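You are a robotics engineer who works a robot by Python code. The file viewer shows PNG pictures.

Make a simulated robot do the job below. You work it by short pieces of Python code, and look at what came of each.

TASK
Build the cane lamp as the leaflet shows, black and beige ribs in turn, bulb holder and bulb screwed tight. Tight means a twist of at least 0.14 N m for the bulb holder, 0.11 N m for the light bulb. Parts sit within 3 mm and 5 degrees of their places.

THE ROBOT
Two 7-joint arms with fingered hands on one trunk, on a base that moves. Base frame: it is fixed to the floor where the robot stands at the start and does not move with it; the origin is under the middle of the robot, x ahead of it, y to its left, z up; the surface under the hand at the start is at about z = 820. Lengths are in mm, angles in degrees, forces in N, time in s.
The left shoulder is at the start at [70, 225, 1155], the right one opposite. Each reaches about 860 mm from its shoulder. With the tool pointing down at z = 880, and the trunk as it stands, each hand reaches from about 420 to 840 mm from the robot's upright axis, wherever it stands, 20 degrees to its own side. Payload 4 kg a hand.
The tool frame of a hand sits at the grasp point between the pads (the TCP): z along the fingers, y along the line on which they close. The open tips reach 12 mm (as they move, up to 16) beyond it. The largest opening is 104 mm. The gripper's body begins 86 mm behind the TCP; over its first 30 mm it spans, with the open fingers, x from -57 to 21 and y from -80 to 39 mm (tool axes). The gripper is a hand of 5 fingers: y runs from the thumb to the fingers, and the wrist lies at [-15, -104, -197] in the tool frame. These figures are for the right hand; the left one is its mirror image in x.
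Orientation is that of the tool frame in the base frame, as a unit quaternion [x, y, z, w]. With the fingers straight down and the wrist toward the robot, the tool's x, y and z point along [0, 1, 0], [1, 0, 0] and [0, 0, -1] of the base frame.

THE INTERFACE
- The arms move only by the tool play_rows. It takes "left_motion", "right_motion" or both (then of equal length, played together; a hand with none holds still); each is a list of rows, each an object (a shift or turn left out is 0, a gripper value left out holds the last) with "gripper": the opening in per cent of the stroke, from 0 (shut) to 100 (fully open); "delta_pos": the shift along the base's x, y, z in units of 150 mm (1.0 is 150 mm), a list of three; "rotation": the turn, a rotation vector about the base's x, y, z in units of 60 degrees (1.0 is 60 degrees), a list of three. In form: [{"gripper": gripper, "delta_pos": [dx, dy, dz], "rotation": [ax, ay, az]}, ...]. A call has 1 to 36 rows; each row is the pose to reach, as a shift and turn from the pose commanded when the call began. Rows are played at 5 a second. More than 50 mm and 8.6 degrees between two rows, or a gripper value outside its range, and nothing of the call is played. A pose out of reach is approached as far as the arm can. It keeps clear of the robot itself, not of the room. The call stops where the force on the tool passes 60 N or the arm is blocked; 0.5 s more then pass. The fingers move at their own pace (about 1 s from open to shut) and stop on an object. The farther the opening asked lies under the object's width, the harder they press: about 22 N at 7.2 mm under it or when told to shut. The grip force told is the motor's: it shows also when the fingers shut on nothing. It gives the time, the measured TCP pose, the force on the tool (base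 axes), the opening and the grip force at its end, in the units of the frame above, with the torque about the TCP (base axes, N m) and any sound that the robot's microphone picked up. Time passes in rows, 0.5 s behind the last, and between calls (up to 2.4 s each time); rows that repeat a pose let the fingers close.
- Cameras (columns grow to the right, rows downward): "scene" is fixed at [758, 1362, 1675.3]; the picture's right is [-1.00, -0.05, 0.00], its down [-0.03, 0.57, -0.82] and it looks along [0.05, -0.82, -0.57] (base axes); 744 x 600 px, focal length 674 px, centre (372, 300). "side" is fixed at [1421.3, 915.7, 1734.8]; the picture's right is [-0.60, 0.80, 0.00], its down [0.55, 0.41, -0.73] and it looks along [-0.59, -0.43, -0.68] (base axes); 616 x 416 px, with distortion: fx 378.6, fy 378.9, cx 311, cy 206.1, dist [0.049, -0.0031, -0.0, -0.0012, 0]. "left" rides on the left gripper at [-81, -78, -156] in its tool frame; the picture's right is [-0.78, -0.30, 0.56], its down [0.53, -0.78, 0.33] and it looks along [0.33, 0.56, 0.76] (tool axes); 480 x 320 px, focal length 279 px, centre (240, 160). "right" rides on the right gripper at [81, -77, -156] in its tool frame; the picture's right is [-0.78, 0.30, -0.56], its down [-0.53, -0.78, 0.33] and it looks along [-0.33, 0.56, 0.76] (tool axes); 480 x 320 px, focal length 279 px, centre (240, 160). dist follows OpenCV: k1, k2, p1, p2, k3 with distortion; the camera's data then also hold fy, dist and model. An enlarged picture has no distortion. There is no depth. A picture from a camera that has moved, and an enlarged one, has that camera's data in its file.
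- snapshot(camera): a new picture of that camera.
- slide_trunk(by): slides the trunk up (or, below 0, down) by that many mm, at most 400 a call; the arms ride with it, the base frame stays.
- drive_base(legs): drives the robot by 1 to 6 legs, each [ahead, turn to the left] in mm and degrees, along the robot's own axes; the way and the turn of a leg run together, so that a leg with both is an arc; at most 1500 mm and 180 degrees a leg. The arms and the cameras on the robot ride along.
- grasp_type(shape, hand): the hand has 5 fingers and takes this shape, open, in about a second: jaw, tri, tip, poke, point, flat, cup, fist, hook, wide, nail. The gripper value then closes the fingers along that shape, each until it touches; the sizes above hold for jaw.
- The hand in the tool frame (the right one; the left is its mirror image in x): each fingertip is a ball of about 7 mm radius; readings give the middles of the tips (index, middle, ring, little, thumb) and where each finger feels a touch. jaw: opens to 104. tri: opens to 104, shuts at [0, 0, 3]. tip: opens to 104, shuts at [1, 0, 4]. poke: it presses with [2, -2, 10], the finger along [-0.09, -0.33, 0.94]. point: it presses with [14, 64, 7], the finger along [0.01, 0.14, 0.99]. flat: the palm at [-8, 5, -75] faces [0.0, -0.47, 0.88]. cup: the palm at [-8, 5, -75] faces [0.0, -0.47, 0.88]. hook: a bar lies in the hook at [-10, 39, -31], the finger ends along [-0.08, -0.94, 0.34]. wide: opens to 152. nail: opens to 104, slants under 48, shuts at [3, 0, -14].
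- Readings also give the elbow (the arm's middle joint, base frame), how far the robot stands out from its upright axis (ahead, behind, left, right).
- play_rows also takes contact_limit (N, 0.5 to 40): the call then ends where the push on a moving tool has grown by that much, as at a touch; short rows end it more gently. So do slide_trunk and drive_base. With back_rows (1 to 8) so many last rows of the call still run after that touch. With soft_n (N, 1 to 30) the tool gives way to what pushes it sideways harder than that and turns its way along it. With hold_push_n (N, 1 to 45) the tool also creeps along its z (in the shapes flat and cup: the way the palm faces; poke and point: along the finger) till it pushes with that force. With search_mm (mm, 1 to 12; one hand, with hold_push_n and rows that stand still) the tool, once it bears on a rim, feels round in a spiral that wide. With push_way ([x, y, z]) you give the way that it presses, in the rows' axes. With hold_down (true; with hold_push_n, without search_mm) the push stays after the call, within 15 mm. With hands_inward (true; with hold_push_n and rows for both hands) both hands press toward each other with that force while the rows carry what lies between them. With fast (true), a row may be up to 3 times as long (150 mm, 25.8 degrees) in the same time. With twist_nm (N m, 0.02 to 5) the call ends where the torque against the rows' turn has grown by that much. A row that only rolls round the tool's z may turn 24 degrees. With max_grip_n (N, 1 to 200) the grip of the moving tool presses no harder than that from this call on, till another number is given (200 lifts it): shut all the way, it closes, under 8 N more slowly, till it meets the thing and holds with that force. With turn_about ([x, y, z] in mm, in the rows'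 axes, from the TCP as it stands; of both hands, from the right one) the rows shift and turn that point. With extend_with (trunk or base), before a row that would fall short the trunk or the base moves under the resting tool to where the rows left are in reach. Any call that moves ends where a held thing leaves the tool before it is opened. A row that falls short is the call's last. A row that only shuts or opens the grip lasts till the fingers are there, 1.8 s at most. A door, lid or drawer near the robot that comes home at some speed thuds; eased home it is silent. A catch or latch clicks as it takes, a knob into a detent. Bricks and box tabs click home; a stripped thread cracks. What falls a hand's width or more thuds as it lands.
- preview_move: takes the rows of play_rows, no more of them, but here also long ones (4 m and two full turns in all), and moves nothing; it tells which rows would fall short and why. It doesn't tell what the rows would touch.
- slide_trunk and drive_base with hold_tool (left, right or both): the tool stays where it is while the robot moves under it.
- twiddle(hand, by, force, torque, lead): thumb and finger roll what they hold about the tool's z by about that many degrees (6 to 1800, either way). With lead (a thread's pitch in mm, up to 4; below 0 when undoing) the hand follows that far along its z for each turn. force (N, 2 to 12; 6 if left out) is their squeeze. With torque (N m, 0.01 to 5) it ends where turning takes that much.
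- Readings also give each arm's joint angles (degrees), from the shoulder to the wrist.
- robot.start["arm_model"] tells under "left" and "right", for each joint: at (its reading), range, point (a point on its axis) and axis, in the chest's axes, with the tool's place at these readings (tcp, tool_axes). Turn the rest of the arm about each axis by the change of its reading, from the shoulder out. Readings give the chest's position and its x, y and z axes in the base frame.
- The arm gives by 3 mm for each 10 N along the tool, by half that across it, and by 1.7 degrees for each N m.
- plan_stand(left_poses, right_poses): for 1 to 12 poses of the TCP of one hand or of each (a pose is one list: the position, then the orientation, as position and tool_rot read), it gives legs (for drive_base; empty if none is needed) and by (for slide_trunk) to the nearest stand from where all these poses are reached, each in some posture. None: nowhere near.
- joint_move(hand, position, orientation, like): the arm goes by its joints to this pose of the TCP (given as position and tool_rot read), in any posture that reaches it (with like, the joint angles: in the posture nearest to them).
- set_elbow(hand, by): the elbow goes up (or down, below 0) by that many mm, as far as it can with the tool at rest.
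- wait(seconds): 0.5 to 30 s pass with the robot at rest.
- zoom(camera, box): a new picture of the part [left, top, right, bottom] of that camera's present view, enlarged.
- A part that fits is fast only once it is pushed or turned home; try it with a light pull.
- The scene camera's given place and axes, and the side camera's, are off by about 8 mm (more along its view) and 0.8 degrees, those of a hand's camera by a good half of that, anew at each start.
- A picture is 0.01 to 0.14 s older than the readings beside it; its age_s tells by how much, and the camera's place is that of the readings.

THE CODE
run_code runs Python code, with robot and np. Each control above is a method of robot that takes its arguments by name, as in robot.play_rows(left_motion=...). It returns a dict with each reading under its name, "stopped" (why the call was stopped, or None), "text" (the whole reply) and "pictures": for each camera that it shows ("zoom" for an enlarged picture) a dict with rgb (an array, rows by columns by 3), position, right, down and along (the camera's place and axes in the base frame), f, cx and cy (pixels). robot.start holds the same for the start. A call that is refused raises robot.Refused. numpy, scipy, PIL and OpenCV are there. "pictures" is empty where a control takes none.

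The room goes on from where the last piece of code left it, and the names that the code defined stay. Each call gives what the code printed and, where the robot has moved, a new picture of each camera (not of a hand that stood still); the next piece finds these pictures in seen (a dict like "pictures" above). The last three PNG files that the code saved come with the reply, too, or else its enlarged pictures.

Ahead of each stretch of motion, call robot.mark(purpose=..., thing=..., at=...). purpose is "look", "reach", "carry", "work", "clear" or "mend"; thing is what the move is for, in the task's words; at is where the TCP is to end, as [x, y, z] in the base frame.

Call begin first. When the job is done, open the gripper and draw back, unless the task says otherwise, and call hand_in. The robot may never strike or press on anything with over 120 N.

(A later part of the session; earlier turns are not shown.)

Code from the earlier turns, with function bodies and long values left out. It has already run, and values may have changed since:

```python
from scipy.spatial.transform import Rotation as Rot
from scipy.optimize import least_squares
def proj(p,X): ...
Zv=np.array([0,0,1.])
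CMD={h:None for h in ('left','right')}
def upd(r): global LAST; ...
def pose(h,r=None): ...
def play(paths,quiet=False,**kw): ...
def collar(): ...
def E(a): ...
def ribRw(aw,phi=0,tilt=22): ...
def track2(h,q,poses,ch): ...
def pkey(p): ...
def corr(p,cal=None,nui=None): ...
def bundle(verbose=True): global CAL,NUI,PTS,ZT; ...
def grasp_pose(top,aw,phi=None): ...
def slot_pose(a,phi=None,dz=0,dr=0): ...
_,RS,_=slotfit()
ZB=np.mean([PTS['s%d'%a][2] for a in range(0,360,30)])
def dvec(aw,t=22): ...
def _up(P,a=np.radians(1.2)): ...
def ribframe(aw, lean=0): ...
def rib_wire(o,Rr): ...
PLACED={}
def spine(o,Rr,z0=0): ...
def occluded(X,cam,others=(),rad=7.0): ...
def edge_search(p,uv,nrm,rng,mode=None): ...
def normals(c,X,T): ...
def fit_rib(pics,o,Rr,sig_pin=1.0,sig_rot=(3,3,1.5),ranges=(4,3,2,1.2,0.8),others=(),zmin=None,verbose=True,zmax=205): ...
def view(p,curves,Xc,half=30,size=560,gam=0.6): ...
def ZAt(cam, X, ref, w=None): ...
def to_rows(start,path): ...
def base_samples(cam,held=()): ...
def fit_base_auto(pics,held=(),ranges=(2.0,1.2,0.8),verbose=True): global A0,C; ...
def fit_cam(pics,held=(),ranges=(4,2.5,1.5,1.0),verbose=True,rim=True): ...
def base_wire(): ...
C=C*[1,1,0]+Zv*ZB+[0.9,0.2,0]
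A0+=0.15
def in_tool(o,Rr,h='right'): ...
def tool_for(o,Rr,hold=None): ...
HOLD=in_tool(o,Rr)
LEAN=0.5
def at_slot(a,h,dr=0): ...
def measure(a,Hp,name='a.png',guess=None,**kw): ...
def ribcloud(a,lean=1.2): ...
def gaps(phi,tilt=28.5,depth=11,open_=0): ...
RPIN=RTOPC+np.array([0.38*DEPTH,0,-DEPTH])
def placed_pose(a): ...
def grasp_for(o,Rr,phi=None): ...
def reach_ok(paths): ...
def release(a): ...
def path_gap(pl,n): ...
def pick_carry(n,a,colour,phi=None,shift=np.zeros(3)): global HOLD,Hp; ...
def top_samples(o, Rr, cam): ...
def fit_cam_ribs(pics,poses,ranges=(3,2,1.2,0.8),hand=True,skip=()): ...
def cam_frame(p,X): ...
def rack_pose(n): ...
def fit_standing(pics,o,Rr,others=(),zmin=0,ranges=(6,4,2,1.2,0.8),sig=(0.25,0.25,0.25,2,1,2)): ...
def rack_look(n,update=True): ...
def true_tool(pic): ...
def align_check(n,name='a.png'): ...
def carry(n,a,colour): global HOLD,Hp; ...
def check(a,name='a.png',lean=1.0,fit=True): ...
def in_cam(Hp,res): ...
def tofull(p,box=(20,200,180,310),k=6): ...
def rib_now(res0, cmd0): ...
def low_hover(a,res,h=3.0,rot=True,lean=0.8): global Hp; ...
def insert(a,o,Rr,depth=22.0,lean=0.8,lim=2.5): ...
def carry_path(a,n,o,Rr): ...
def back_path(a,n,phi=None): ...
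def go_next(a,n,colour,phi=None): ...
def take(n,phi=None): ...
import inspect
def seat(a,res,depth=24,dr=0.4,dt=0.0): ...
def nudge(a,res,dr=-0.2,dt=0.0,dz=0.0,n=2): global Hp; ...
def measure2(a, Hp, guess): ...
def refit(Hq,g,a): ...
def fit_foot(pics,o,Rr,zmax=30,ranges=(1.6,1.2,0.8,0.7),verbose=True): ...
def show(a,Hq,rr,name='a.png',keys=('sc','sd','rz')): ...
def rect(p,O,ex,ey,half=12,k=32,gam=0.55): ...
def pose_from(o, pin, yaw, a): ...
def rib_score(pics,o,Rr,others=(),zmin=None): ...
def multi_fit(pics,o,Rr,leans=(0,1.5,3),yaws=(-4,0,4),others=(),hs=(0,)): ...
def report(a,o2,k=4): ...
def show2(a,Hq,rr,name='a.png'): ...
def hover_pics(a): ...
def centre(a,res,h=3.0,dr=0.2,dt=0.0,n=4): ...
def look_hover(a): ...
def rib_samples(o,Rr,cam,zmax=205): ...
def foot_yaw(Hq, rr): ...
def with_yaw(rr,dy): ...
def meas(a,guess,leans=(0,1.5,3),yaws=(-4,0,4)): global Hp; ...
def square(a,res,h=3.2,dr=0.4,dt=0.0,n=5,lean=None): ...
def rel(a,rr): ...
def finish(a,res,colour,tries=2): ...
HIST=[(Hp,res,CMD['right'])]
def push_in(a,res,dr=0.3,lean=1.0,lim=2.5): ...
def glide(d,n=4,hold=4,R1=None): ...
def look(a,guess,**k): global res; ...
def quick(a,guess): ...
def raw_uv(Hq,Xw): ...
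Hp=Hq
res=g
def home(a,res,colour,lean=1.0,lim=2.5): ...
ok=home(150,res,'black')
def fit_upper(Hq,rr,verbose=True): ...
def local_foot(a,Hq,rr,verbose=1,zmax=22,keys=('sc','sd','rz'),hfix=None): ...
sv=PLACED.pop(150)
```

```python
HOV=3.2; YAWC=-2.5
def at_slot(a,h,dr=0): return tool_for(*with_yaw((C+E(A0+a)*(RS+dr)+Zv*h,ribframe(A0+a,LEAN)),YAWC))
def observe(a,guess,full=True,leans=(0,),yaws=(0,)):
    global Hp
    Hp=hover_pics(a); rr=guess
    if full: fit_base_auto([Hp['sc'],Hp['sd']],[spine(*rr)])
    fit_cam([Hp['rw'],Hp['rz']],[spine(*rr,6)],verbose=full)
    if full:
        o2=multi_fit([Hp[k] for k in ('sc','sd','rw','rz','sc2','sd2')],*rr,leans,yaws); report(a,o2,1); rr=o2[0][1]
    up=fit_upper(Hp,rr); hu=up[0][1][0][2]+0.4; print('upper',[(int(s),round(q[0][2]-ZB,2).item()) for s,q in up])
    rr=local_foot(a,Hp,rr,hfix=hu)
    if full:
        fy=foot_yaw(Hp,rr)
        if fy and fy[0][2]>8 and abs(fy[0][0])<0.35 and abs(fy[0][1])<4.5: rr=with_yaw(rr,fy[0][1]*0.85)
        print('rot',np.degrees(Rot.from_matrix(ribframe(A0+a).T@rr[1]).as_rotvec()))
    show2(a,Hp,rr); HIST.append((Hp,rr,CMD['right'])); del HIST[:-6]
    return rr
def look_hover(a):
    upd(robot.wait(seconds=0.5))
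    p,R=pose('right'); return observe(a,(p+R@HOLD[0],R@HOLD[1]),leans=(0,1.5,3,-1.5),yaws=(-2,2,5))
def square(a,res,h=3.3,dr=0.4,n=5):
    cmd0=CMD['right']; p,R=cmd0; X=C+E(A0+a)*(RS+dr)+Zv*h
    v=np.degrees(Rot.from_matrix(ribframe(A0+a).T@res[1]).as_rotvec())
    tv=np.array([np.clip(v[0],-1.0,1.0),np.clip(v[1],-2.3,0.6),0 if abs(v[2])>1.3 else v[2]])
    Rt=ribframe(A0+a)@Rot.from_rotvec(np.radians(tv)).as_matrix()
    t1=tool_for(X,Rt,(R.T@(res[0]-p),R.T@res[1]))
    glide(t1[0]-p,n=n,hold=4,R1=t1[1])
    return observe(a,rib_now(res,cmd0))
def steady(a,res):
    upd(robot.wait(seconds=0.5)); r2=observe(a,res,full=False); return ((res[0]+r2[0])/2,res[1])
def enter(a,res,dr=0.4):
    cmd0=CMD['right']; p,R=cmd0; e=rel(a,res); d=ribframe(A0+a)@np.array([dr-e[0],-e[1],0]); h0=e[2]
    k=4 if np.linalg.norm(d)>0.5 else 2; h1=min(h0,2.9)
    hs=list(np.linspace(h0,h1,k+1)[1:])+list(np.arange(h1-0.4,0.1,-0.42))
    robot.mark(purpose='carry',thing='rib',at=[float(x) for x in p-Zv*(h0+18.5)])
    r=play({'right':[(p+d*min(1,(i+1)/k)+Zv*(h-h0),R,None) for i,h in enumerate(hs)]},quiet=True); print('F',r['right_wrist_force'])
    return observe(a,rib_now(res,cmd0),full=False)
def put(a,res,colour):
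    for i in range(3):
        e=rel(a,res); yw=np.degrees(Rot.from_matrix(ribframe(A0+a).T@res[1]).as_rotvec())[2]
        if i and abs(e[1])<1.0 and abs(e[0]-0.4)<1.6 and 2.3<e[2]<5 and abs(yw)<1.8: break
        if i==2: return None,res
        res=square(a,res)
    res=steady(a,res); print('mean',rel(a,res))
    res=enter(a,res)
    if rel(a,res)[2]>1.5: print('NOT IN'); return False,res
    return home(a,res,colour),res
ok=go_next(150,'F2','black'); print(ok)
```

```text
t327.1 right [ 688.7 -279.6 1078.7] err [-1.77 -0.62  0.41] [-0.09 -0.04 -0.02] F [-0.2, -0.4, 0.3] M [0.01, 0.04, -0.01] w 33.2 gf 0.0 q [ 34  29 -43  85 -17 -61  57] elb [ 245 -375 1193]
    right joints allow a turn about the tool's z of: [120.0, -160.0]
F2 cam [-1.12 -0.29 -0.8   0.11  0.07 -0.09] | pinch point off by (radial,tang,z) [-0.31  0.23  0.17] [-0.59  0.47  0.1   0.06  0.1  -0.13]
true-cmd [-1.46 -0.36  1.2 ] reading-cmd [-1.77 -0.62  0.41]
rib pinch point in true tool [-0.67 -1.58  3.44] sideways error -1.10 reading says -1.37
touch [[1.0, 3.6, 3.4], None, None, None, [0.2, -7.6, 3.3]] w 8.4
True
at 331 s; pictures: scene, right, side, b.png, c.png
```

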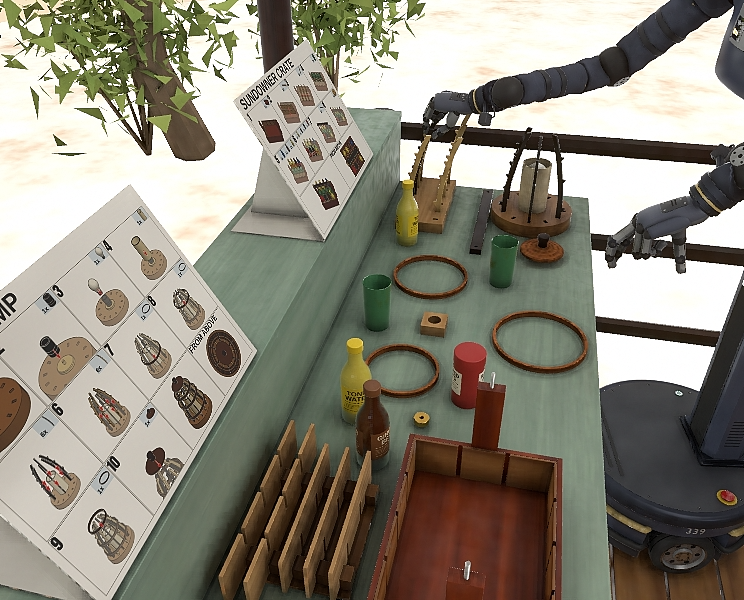

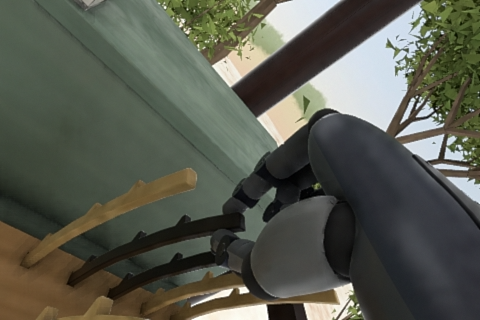

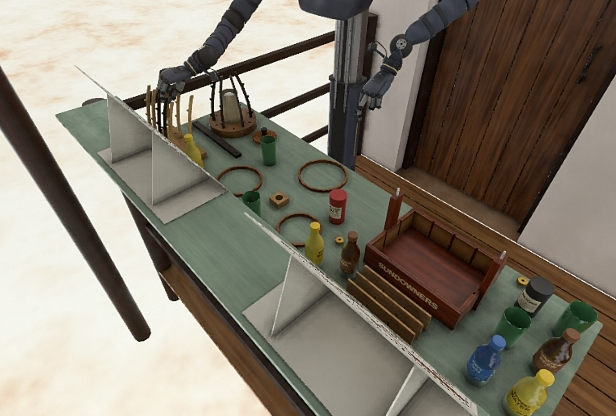

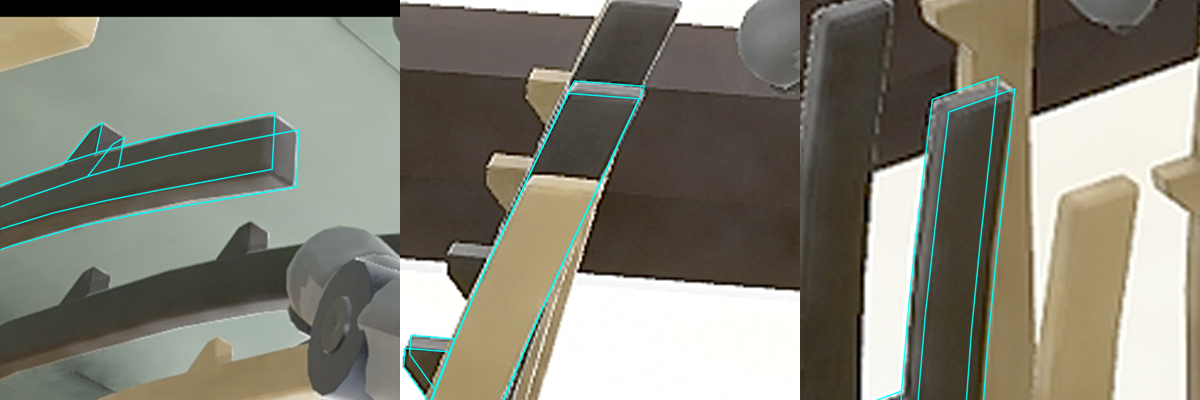

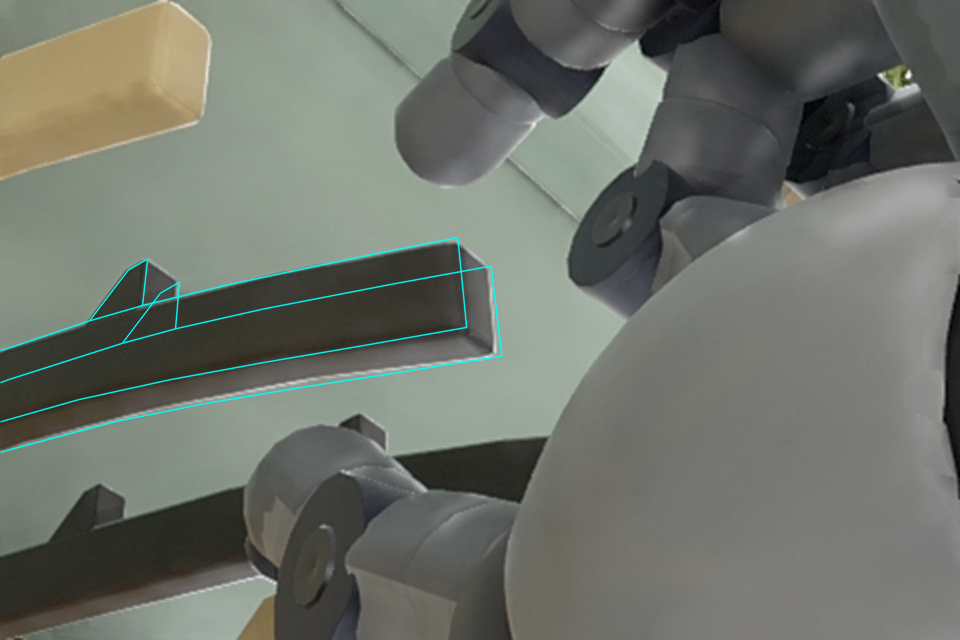

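```python
res=carry('F2',210,'black')
```

```text
rows 42 gaps (np.float64(36.53312331812655), np.float64(33.2644291515232))
t339.9 right [ 390.6 -262.3 1078.2] err [-0.51 -0.02  1.18] [-0.01  0.29 -0.06] F [-0.7, -0.1, 0.1] M [0.01, -0.04, -0.01] w 5.8 gf 6.4 q [  84   30 -126   67  -47  111   14] elb [ 360 -376 1386]
    right_touch: [[0.6, 4.2, 3.3], -, -, -, [0.3, -7.6, 2.9]]
    right joints allow a turn about the tool's z of: [150.0, -190.0]
base [ 428.66 -250.02  853.32] -12.50240587776118 moved [ 0.01 -0.    0.  ] res 0.13 [83, 89]
cam [ 0.19 -0.52  0.12  0.33  0.06  0.04] res 0.06 [38, 17]
358 [-8.27 -8.25  1.97] [-2.33  1.32 -1.11]
upper [(125, 1.61), (123, 1.63), (116, 1.86)]
LOCAL 53 [-8.19 -8.36  2.05] ['scene n13 0.02', 'side n13 -0.09', 'right n13 0.02'] | others [-8.36, -8.36, -8.36]
foot edges (shift,yaw,weight): [(-0.01, 1.9, 11.4), (0.08, 2.0, 24.0)]
rot [-2.6   1.35  0.51]
at 340 s; pictures: scene, right, side, a.png
```

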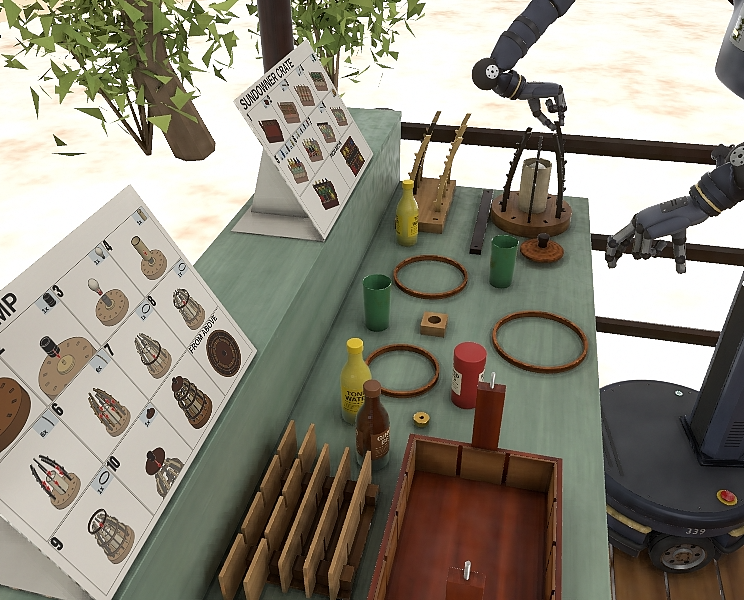

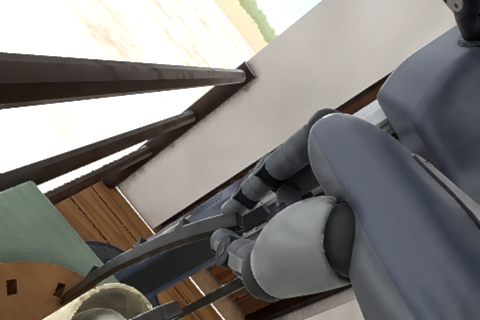

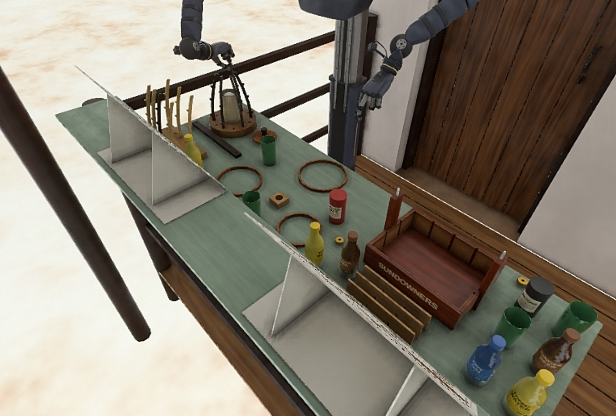

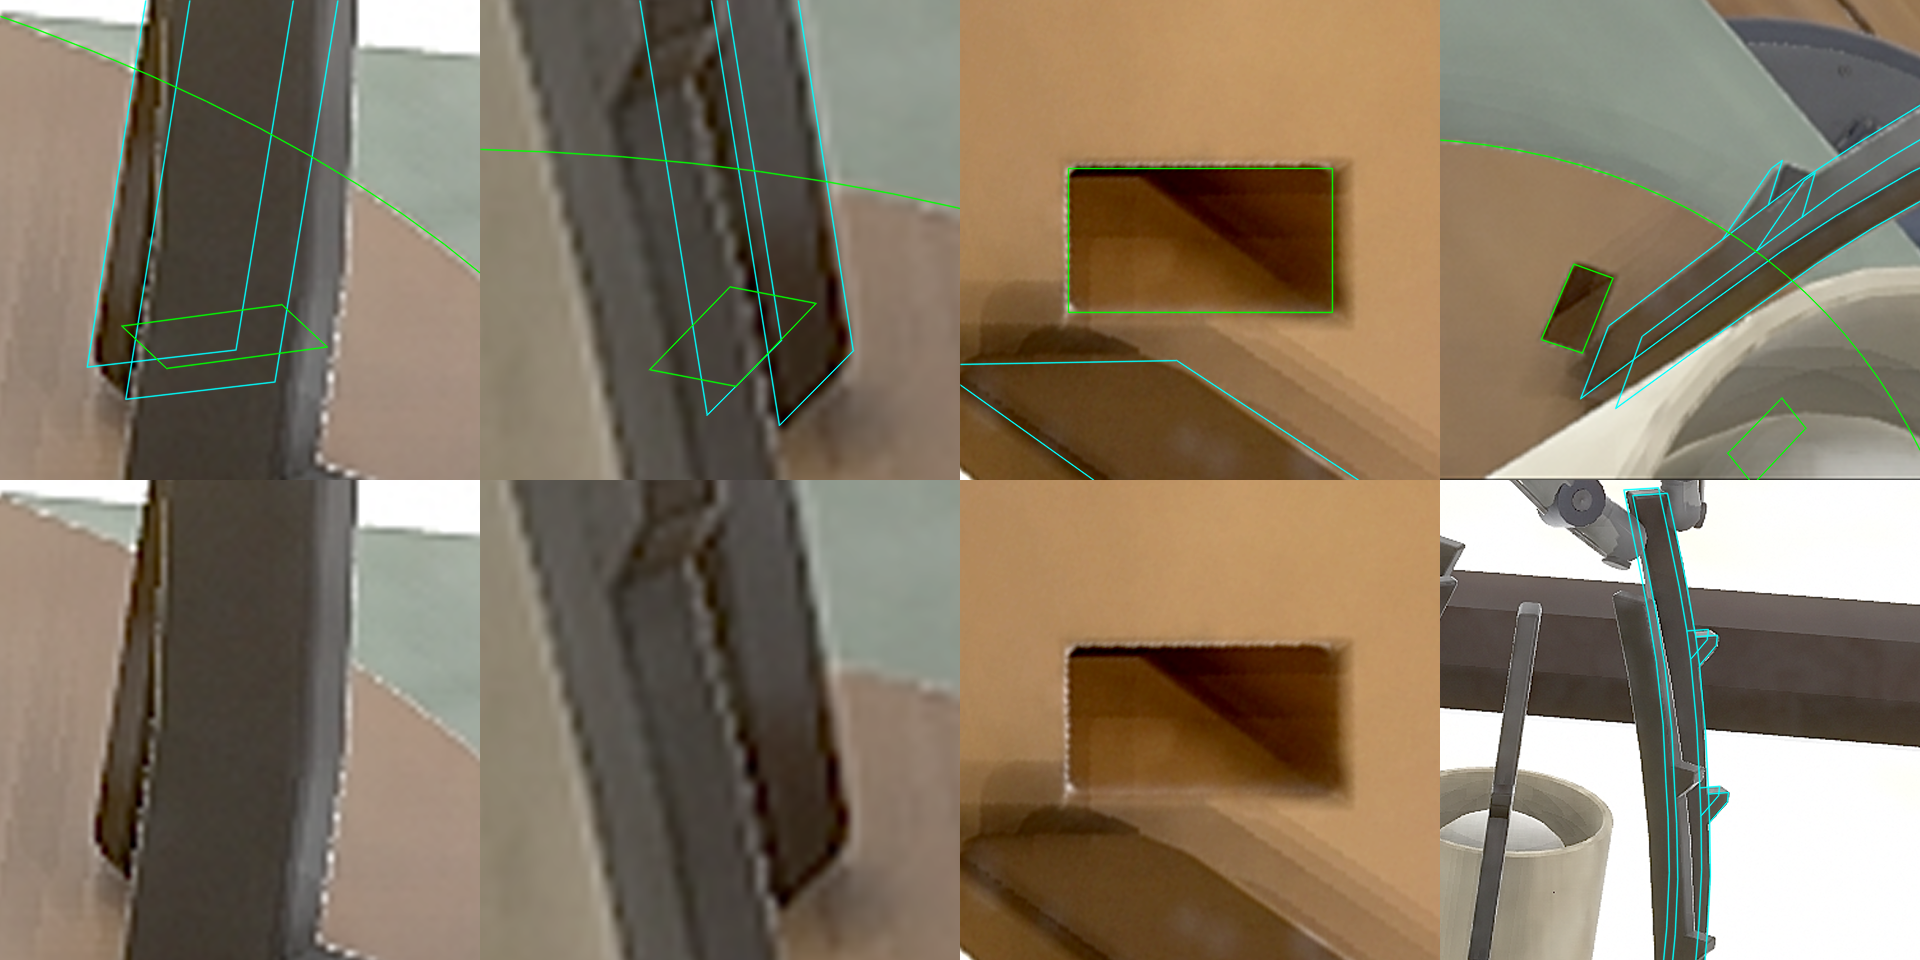

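```python
HOV=5.5
a=210; X=C+E(A0+a)*RS
robot.mark(purpose='carry',thing='black rib',at=[float(x) for x in CMD['right'][0]+Zv*3.5+E(A0+a)*5])
glide(Zv*3.6+E(A0+a)*5,n=4,hold=5)
res=observe(a,(X+Zv*4.5-E(A0+a)*3,ribframe(A0+a,-1.2)),leans=(0,1.2,-1.2),yaws=(0,3))
```

```text
base [ 428.66 -250.03  853.32] -12.498027215186289 moved [-0.   -0.01  0.  ] res 0.13 [83, 89]
cam [-0.   -0.1  -0.24  0.46 -0.01 -0.02] res 0.06 [30, 14]
352 [-5.07 -1.38  5.15] [-0.33  1.76 -1.22]
upper [(158, 5.16), (158, 5.2), (158, 5.17)]
LOCAL 63 [-5.04 -1.4   5.53] ['scene n13 0.03', 'side n13 -0.03', 'right n26 0.02'] | others [-1.4, -1.4, -1.42]
foot edges (shift,yaw,weight): [(0.31, -4.1, 13.3), (-0.3, -2.0, 4.1)]
rot [ 0.23  1.75 -4.72]
at 343 s; pictures: scene, right, side, a.png
```

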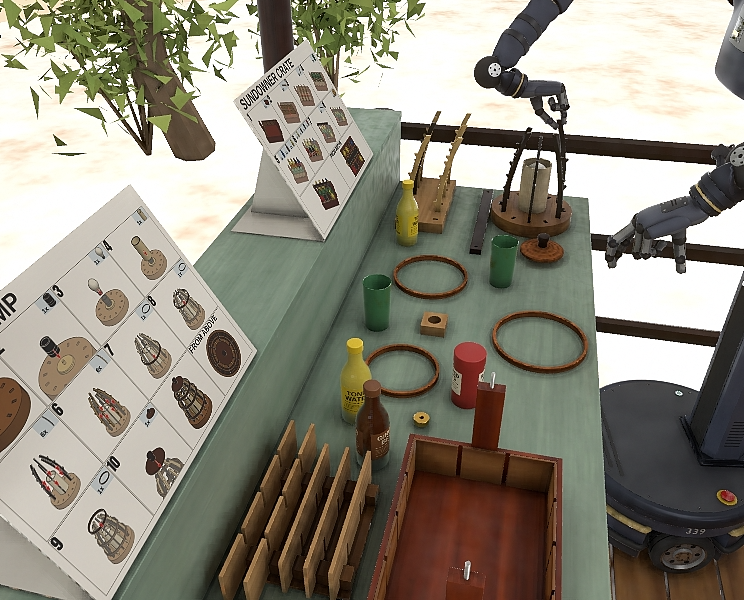

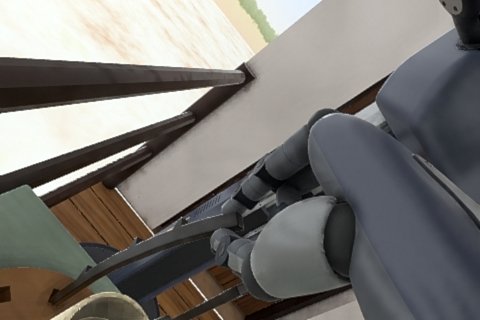

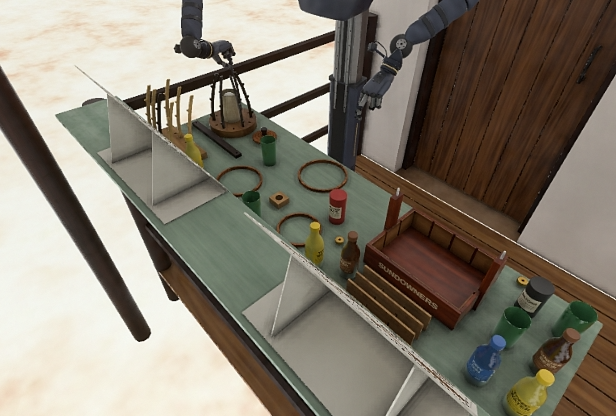

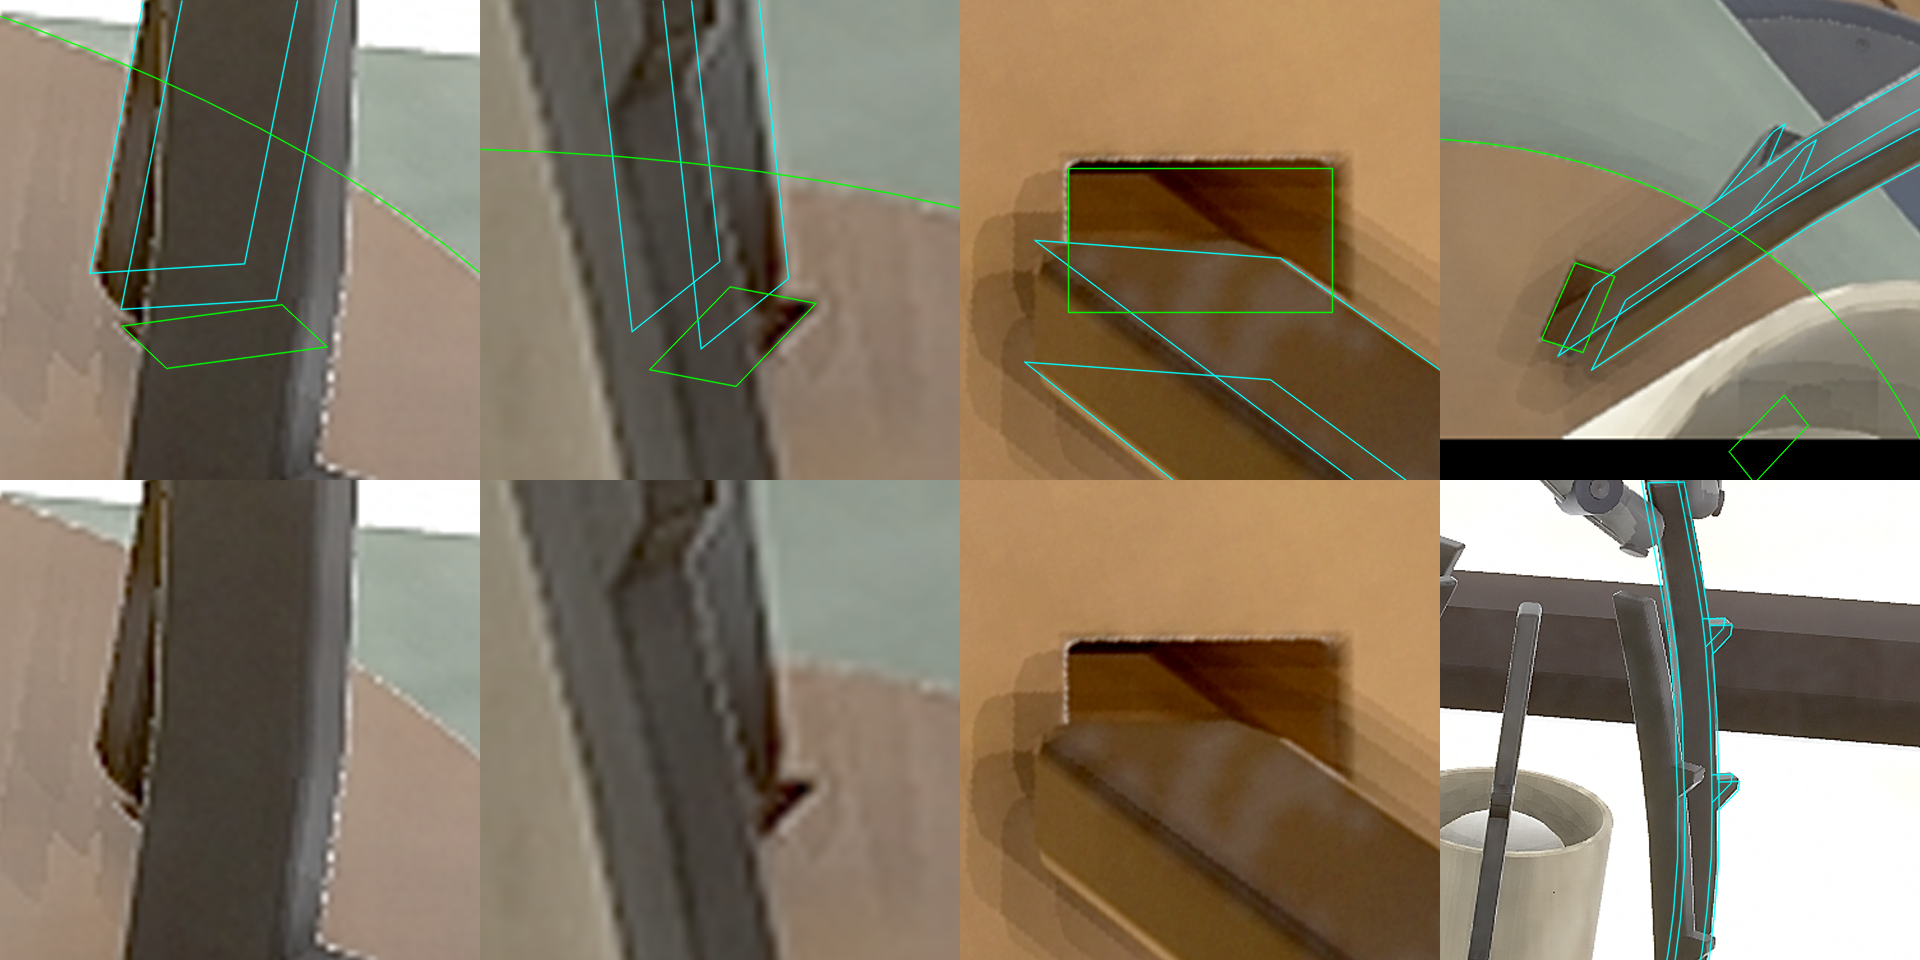

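```python
res=with_yaw(res,5.0)
src=inspect.getsource(observe).replace("fy[0][2]>8 and abs(fy[0][0])<0.35","fy[0][2]>11 and abs(fy[0][0])<0.22")
exec(src)
exec(inspect.getsource(square).replace("np.clip(v[1],-2.3,0.6)","np.clip(v[1],-2.3,0.0)"))
res=square(210,res)
```

```text
base [ 428.66 -250.02  853.32] -12.498850297250303 moved [ 0.    0.02 -0.  ] res 0.13 [83, 89]
cam [-0.1  -0.09 -0.75  0.37 -0.04 -0.02] res 0.08 [33, 18]
372 [-0.28 -0.75  2.5 ] [-0.54  0.21 -1.26]
upper [(160, 2.68), (159, 2.64), (159, 2.62)]
LOCAL 56 [-0.32 -0.71  3.02] ['scene n5 -0.09', 'side n13 -0.00', 'right n26 0.03'] | others [-0.72, -0.71, -0.71]
foot edges (shift,yaw,weight): [(0.03, -0.1, 20.3), (-0.07, -0.4, 6.8)]
rot [-0.53  0.21 -1.34]
at 345 s; pictures: scene, right, side, a.png
```

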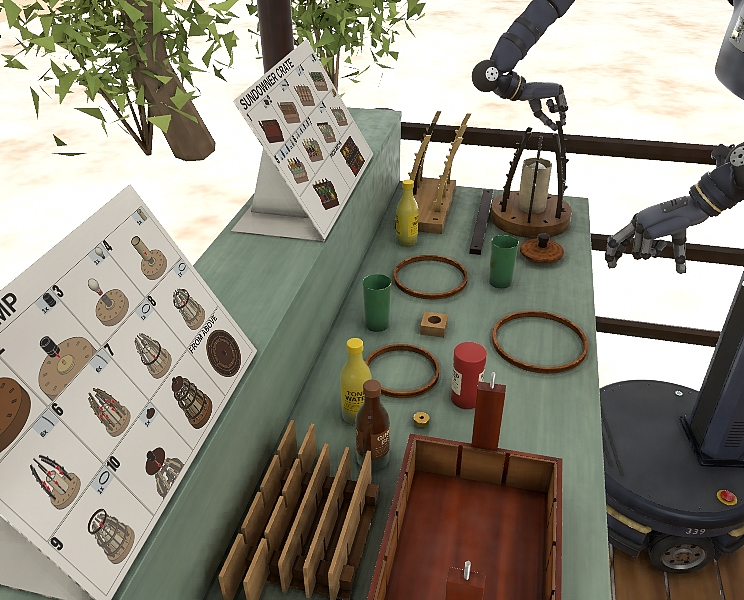

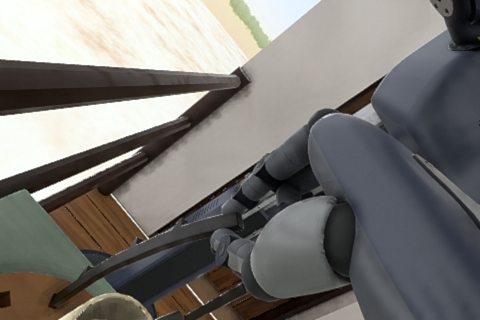

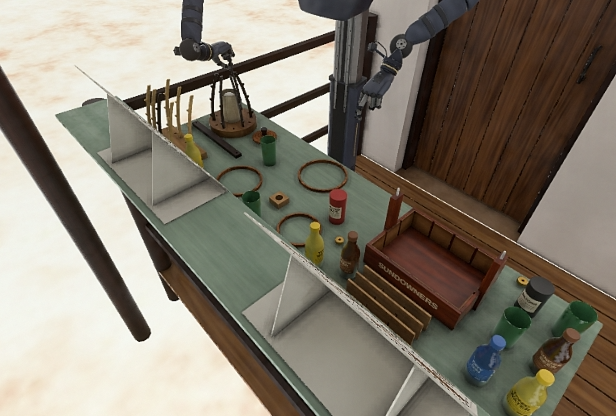

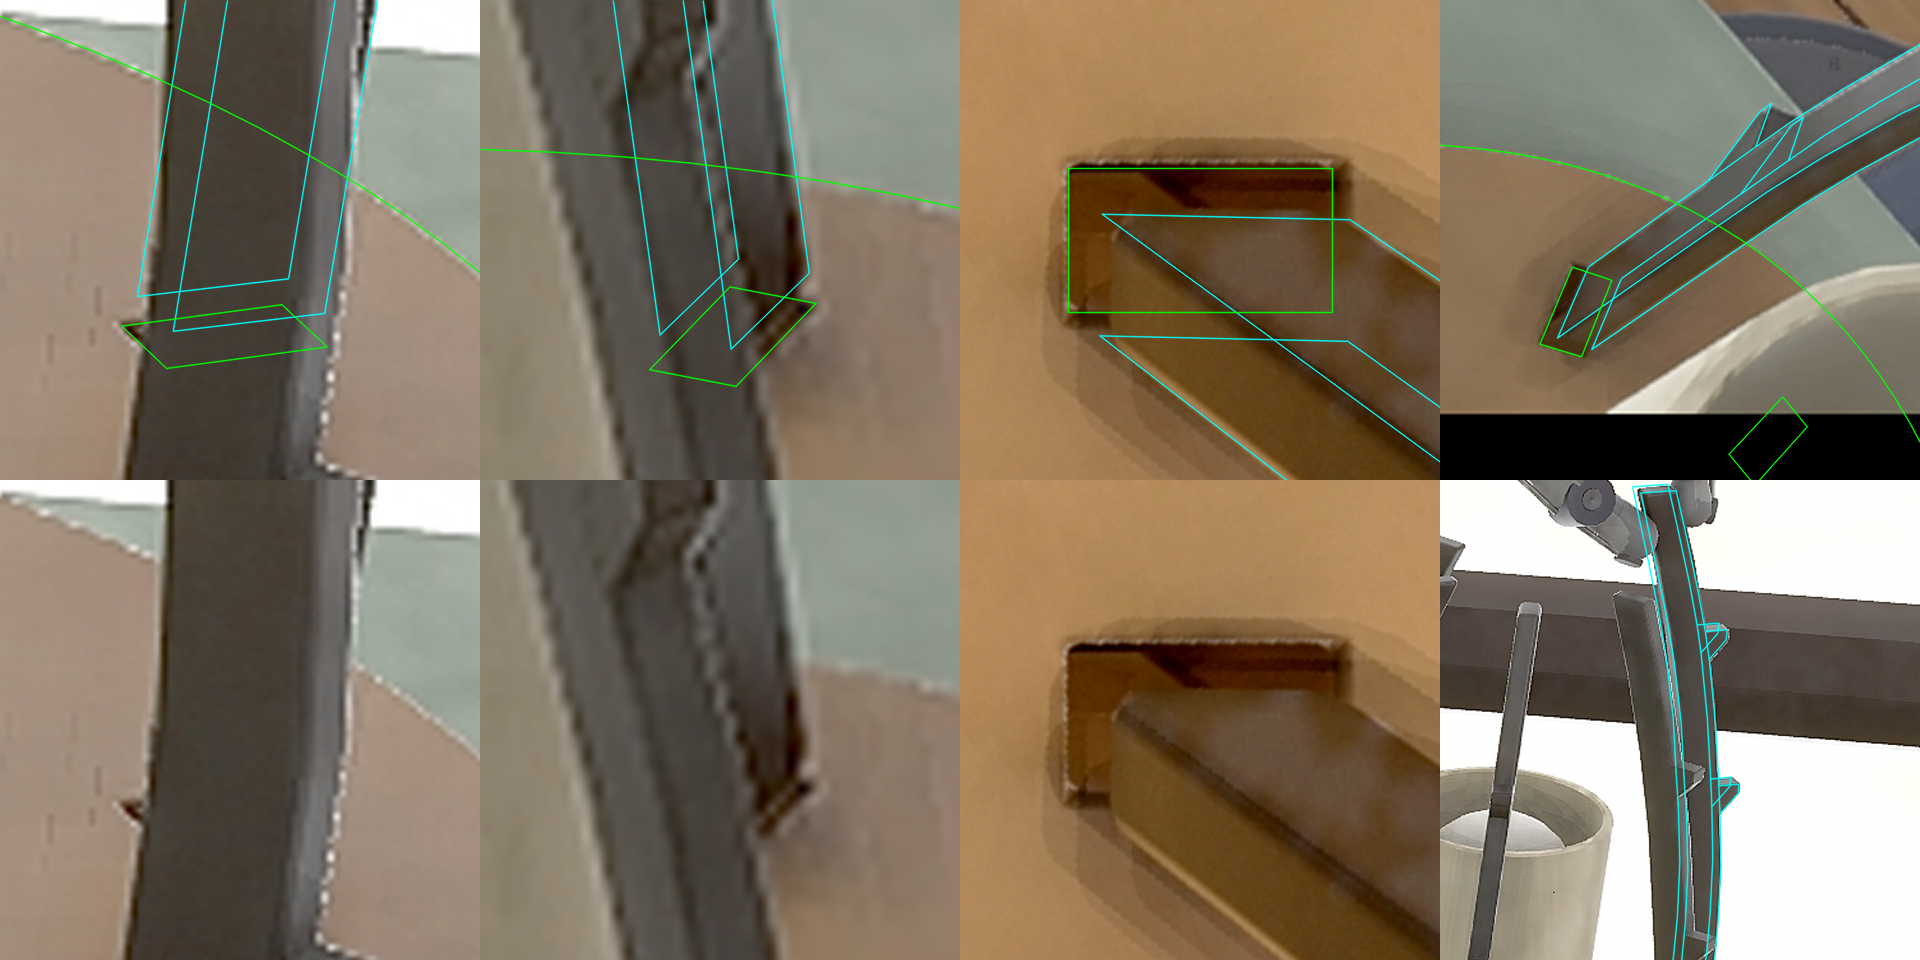

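```python
def put2(a,res,colour):
    res=steady(a,res); print('mean',rel(a,res))
    res=enter(a,res)
    if rel(a,res)[2]>1.5: print('NOT IN'); return False,res
    return home(a,res,colour),res
ok,res=put2(210,res,'black'); print(ok)
```

```text
upper [(155, 2.74), (154, 2.68), (154, 2.68)]
LOCAL 56 [-0.31 -0.49  3.05] ['scene n4 -0.02', 'side n13 -0.00', 'right n26 0.01'] | others [-0.48, -0.48, -0.49]
mean [-0.31 -0.6   3.03]
F [0.3, -0.6, 0.0]
upper [(146, -0.3), (143, -0.28), (143, -0.3)]
LOCAL 41 [-0.17  0.    0.1 ] ['scene n4 -0.16', 'side n13 0.01', 'right n26 -0.03'] | others [0.03, 0.04, 0.05]
STOPPED: stopped in row 13 (right hand): the force on the tool changed by as much as was asked; the commanded pose now lies on the row's line, as far along as the tool got
t350.6 right [ 390.8 -260.4 1055.9] err [0. 0. 0.] [0. 0. 0.] F [-1.6, -0.1, 1.6] M [0.0, 0.01, 0.02] w 7.0 gf 5.8 q [  82   27 -128   62  -46  111   12] elb [ 365 -360 1372]
    right_touch: [[2.6, 3.5, 3.5], -, -, -, [0.9, -8.1, 3.6]]
    right joints allow a turn about the tool's z of: [150.0, -190.0]
    stopped in row 13 (right hand): the force on the tool changed by as much as was asked; the commanded pose now lies on the row's line, as far along as the tool got
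went down 19.3 needed 18.6
True
at 351 s; pictures: scene, right, side, a.png, b.png
```

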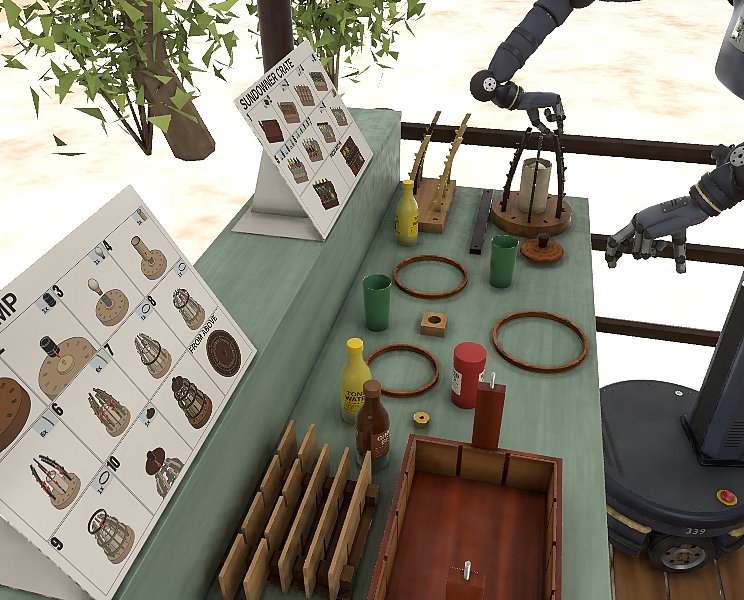

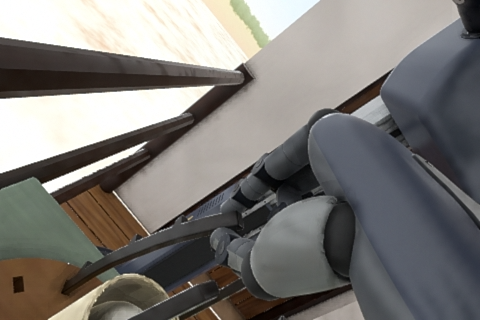

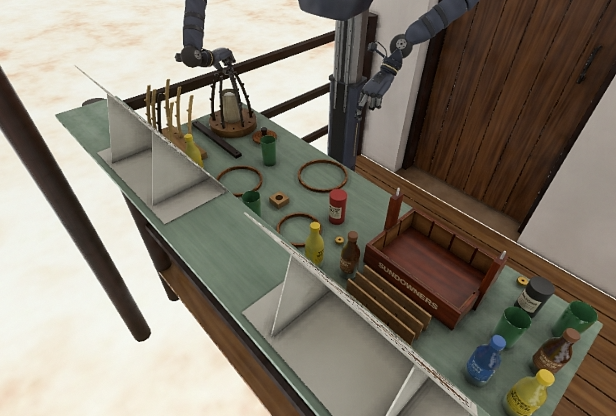

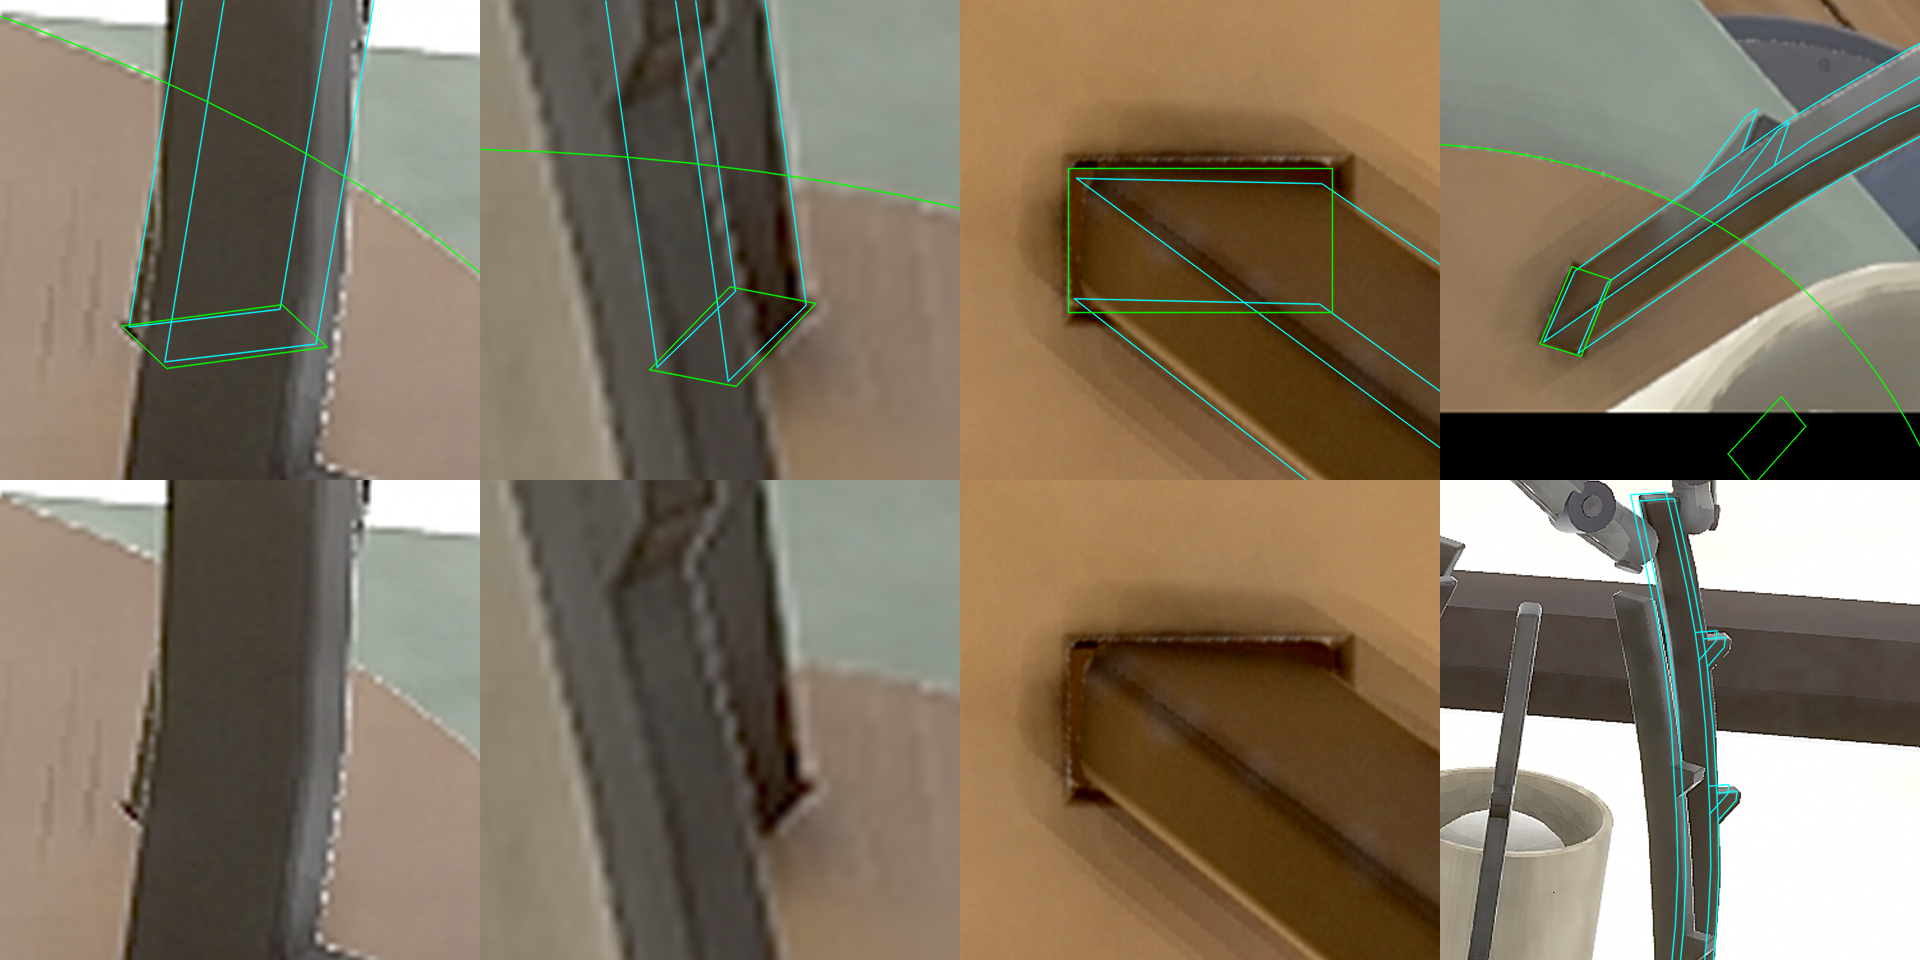

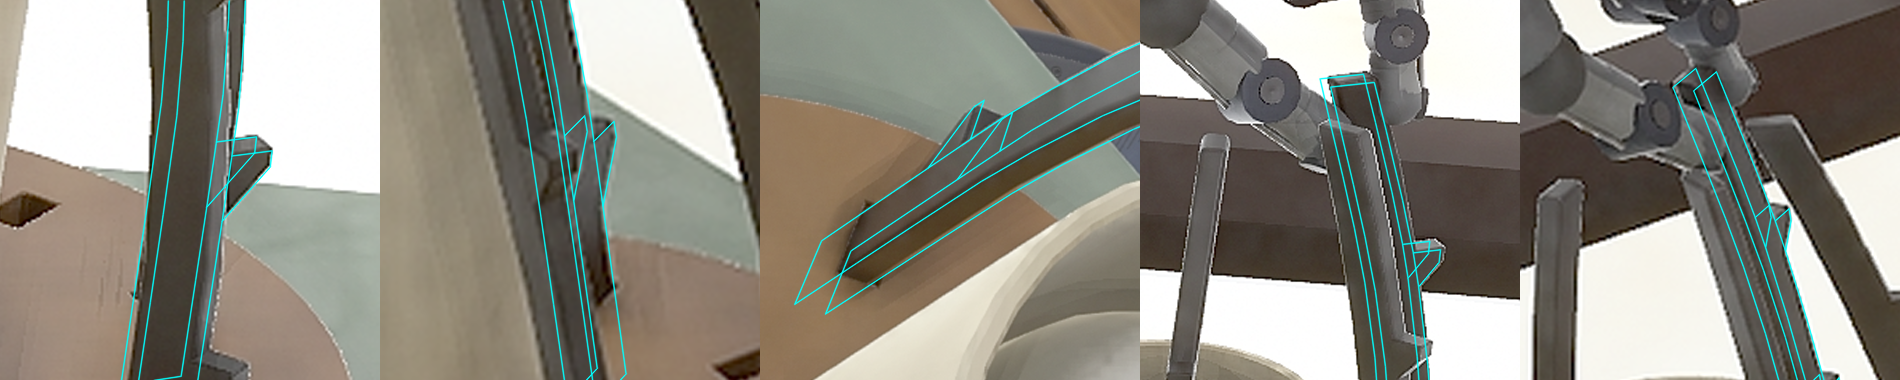

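```python
ok=go_next(210,'F3','black'); print(ok)
```

```text
t358.9 right [ 680.6 -324.6 1078.2] err [-2.05 -2.18  0.05] [0.18 0.09 0.61] F [0.5, 0.1, -0.2] M [-0.03, 0.03, -0.02] w 29.7 gf 0.1 q [ 28  31 -33  87 -16 -56  50] elb [ 221 -384 1183]
    right joints allow a turn about the tool's z of: [150.0, -170.0]
F3 cam [-2.53 -0.32  0.15 -0.13  0.43  0.11] | pinch point off by (radial,tang,z) [-0.33  1.01  0.06] [ 0.16  1.04  0.12  0.28 -0.08 -1.49]
true-cmd [-1.34 -1.56 -0.1 ] reading-cmd [-2.05 -2.18  0.05]
rib pinch point in true tool [-0.2  -1.6   4.31] sideways error -0.85 reading says -0.93
touch [[0.9, 2.5, 5.1], None, None, None, [0.3, -9.3, 3.9]] w 2.1
True
at 362 s; pictures: scene, right, side, b.png, c.png
```

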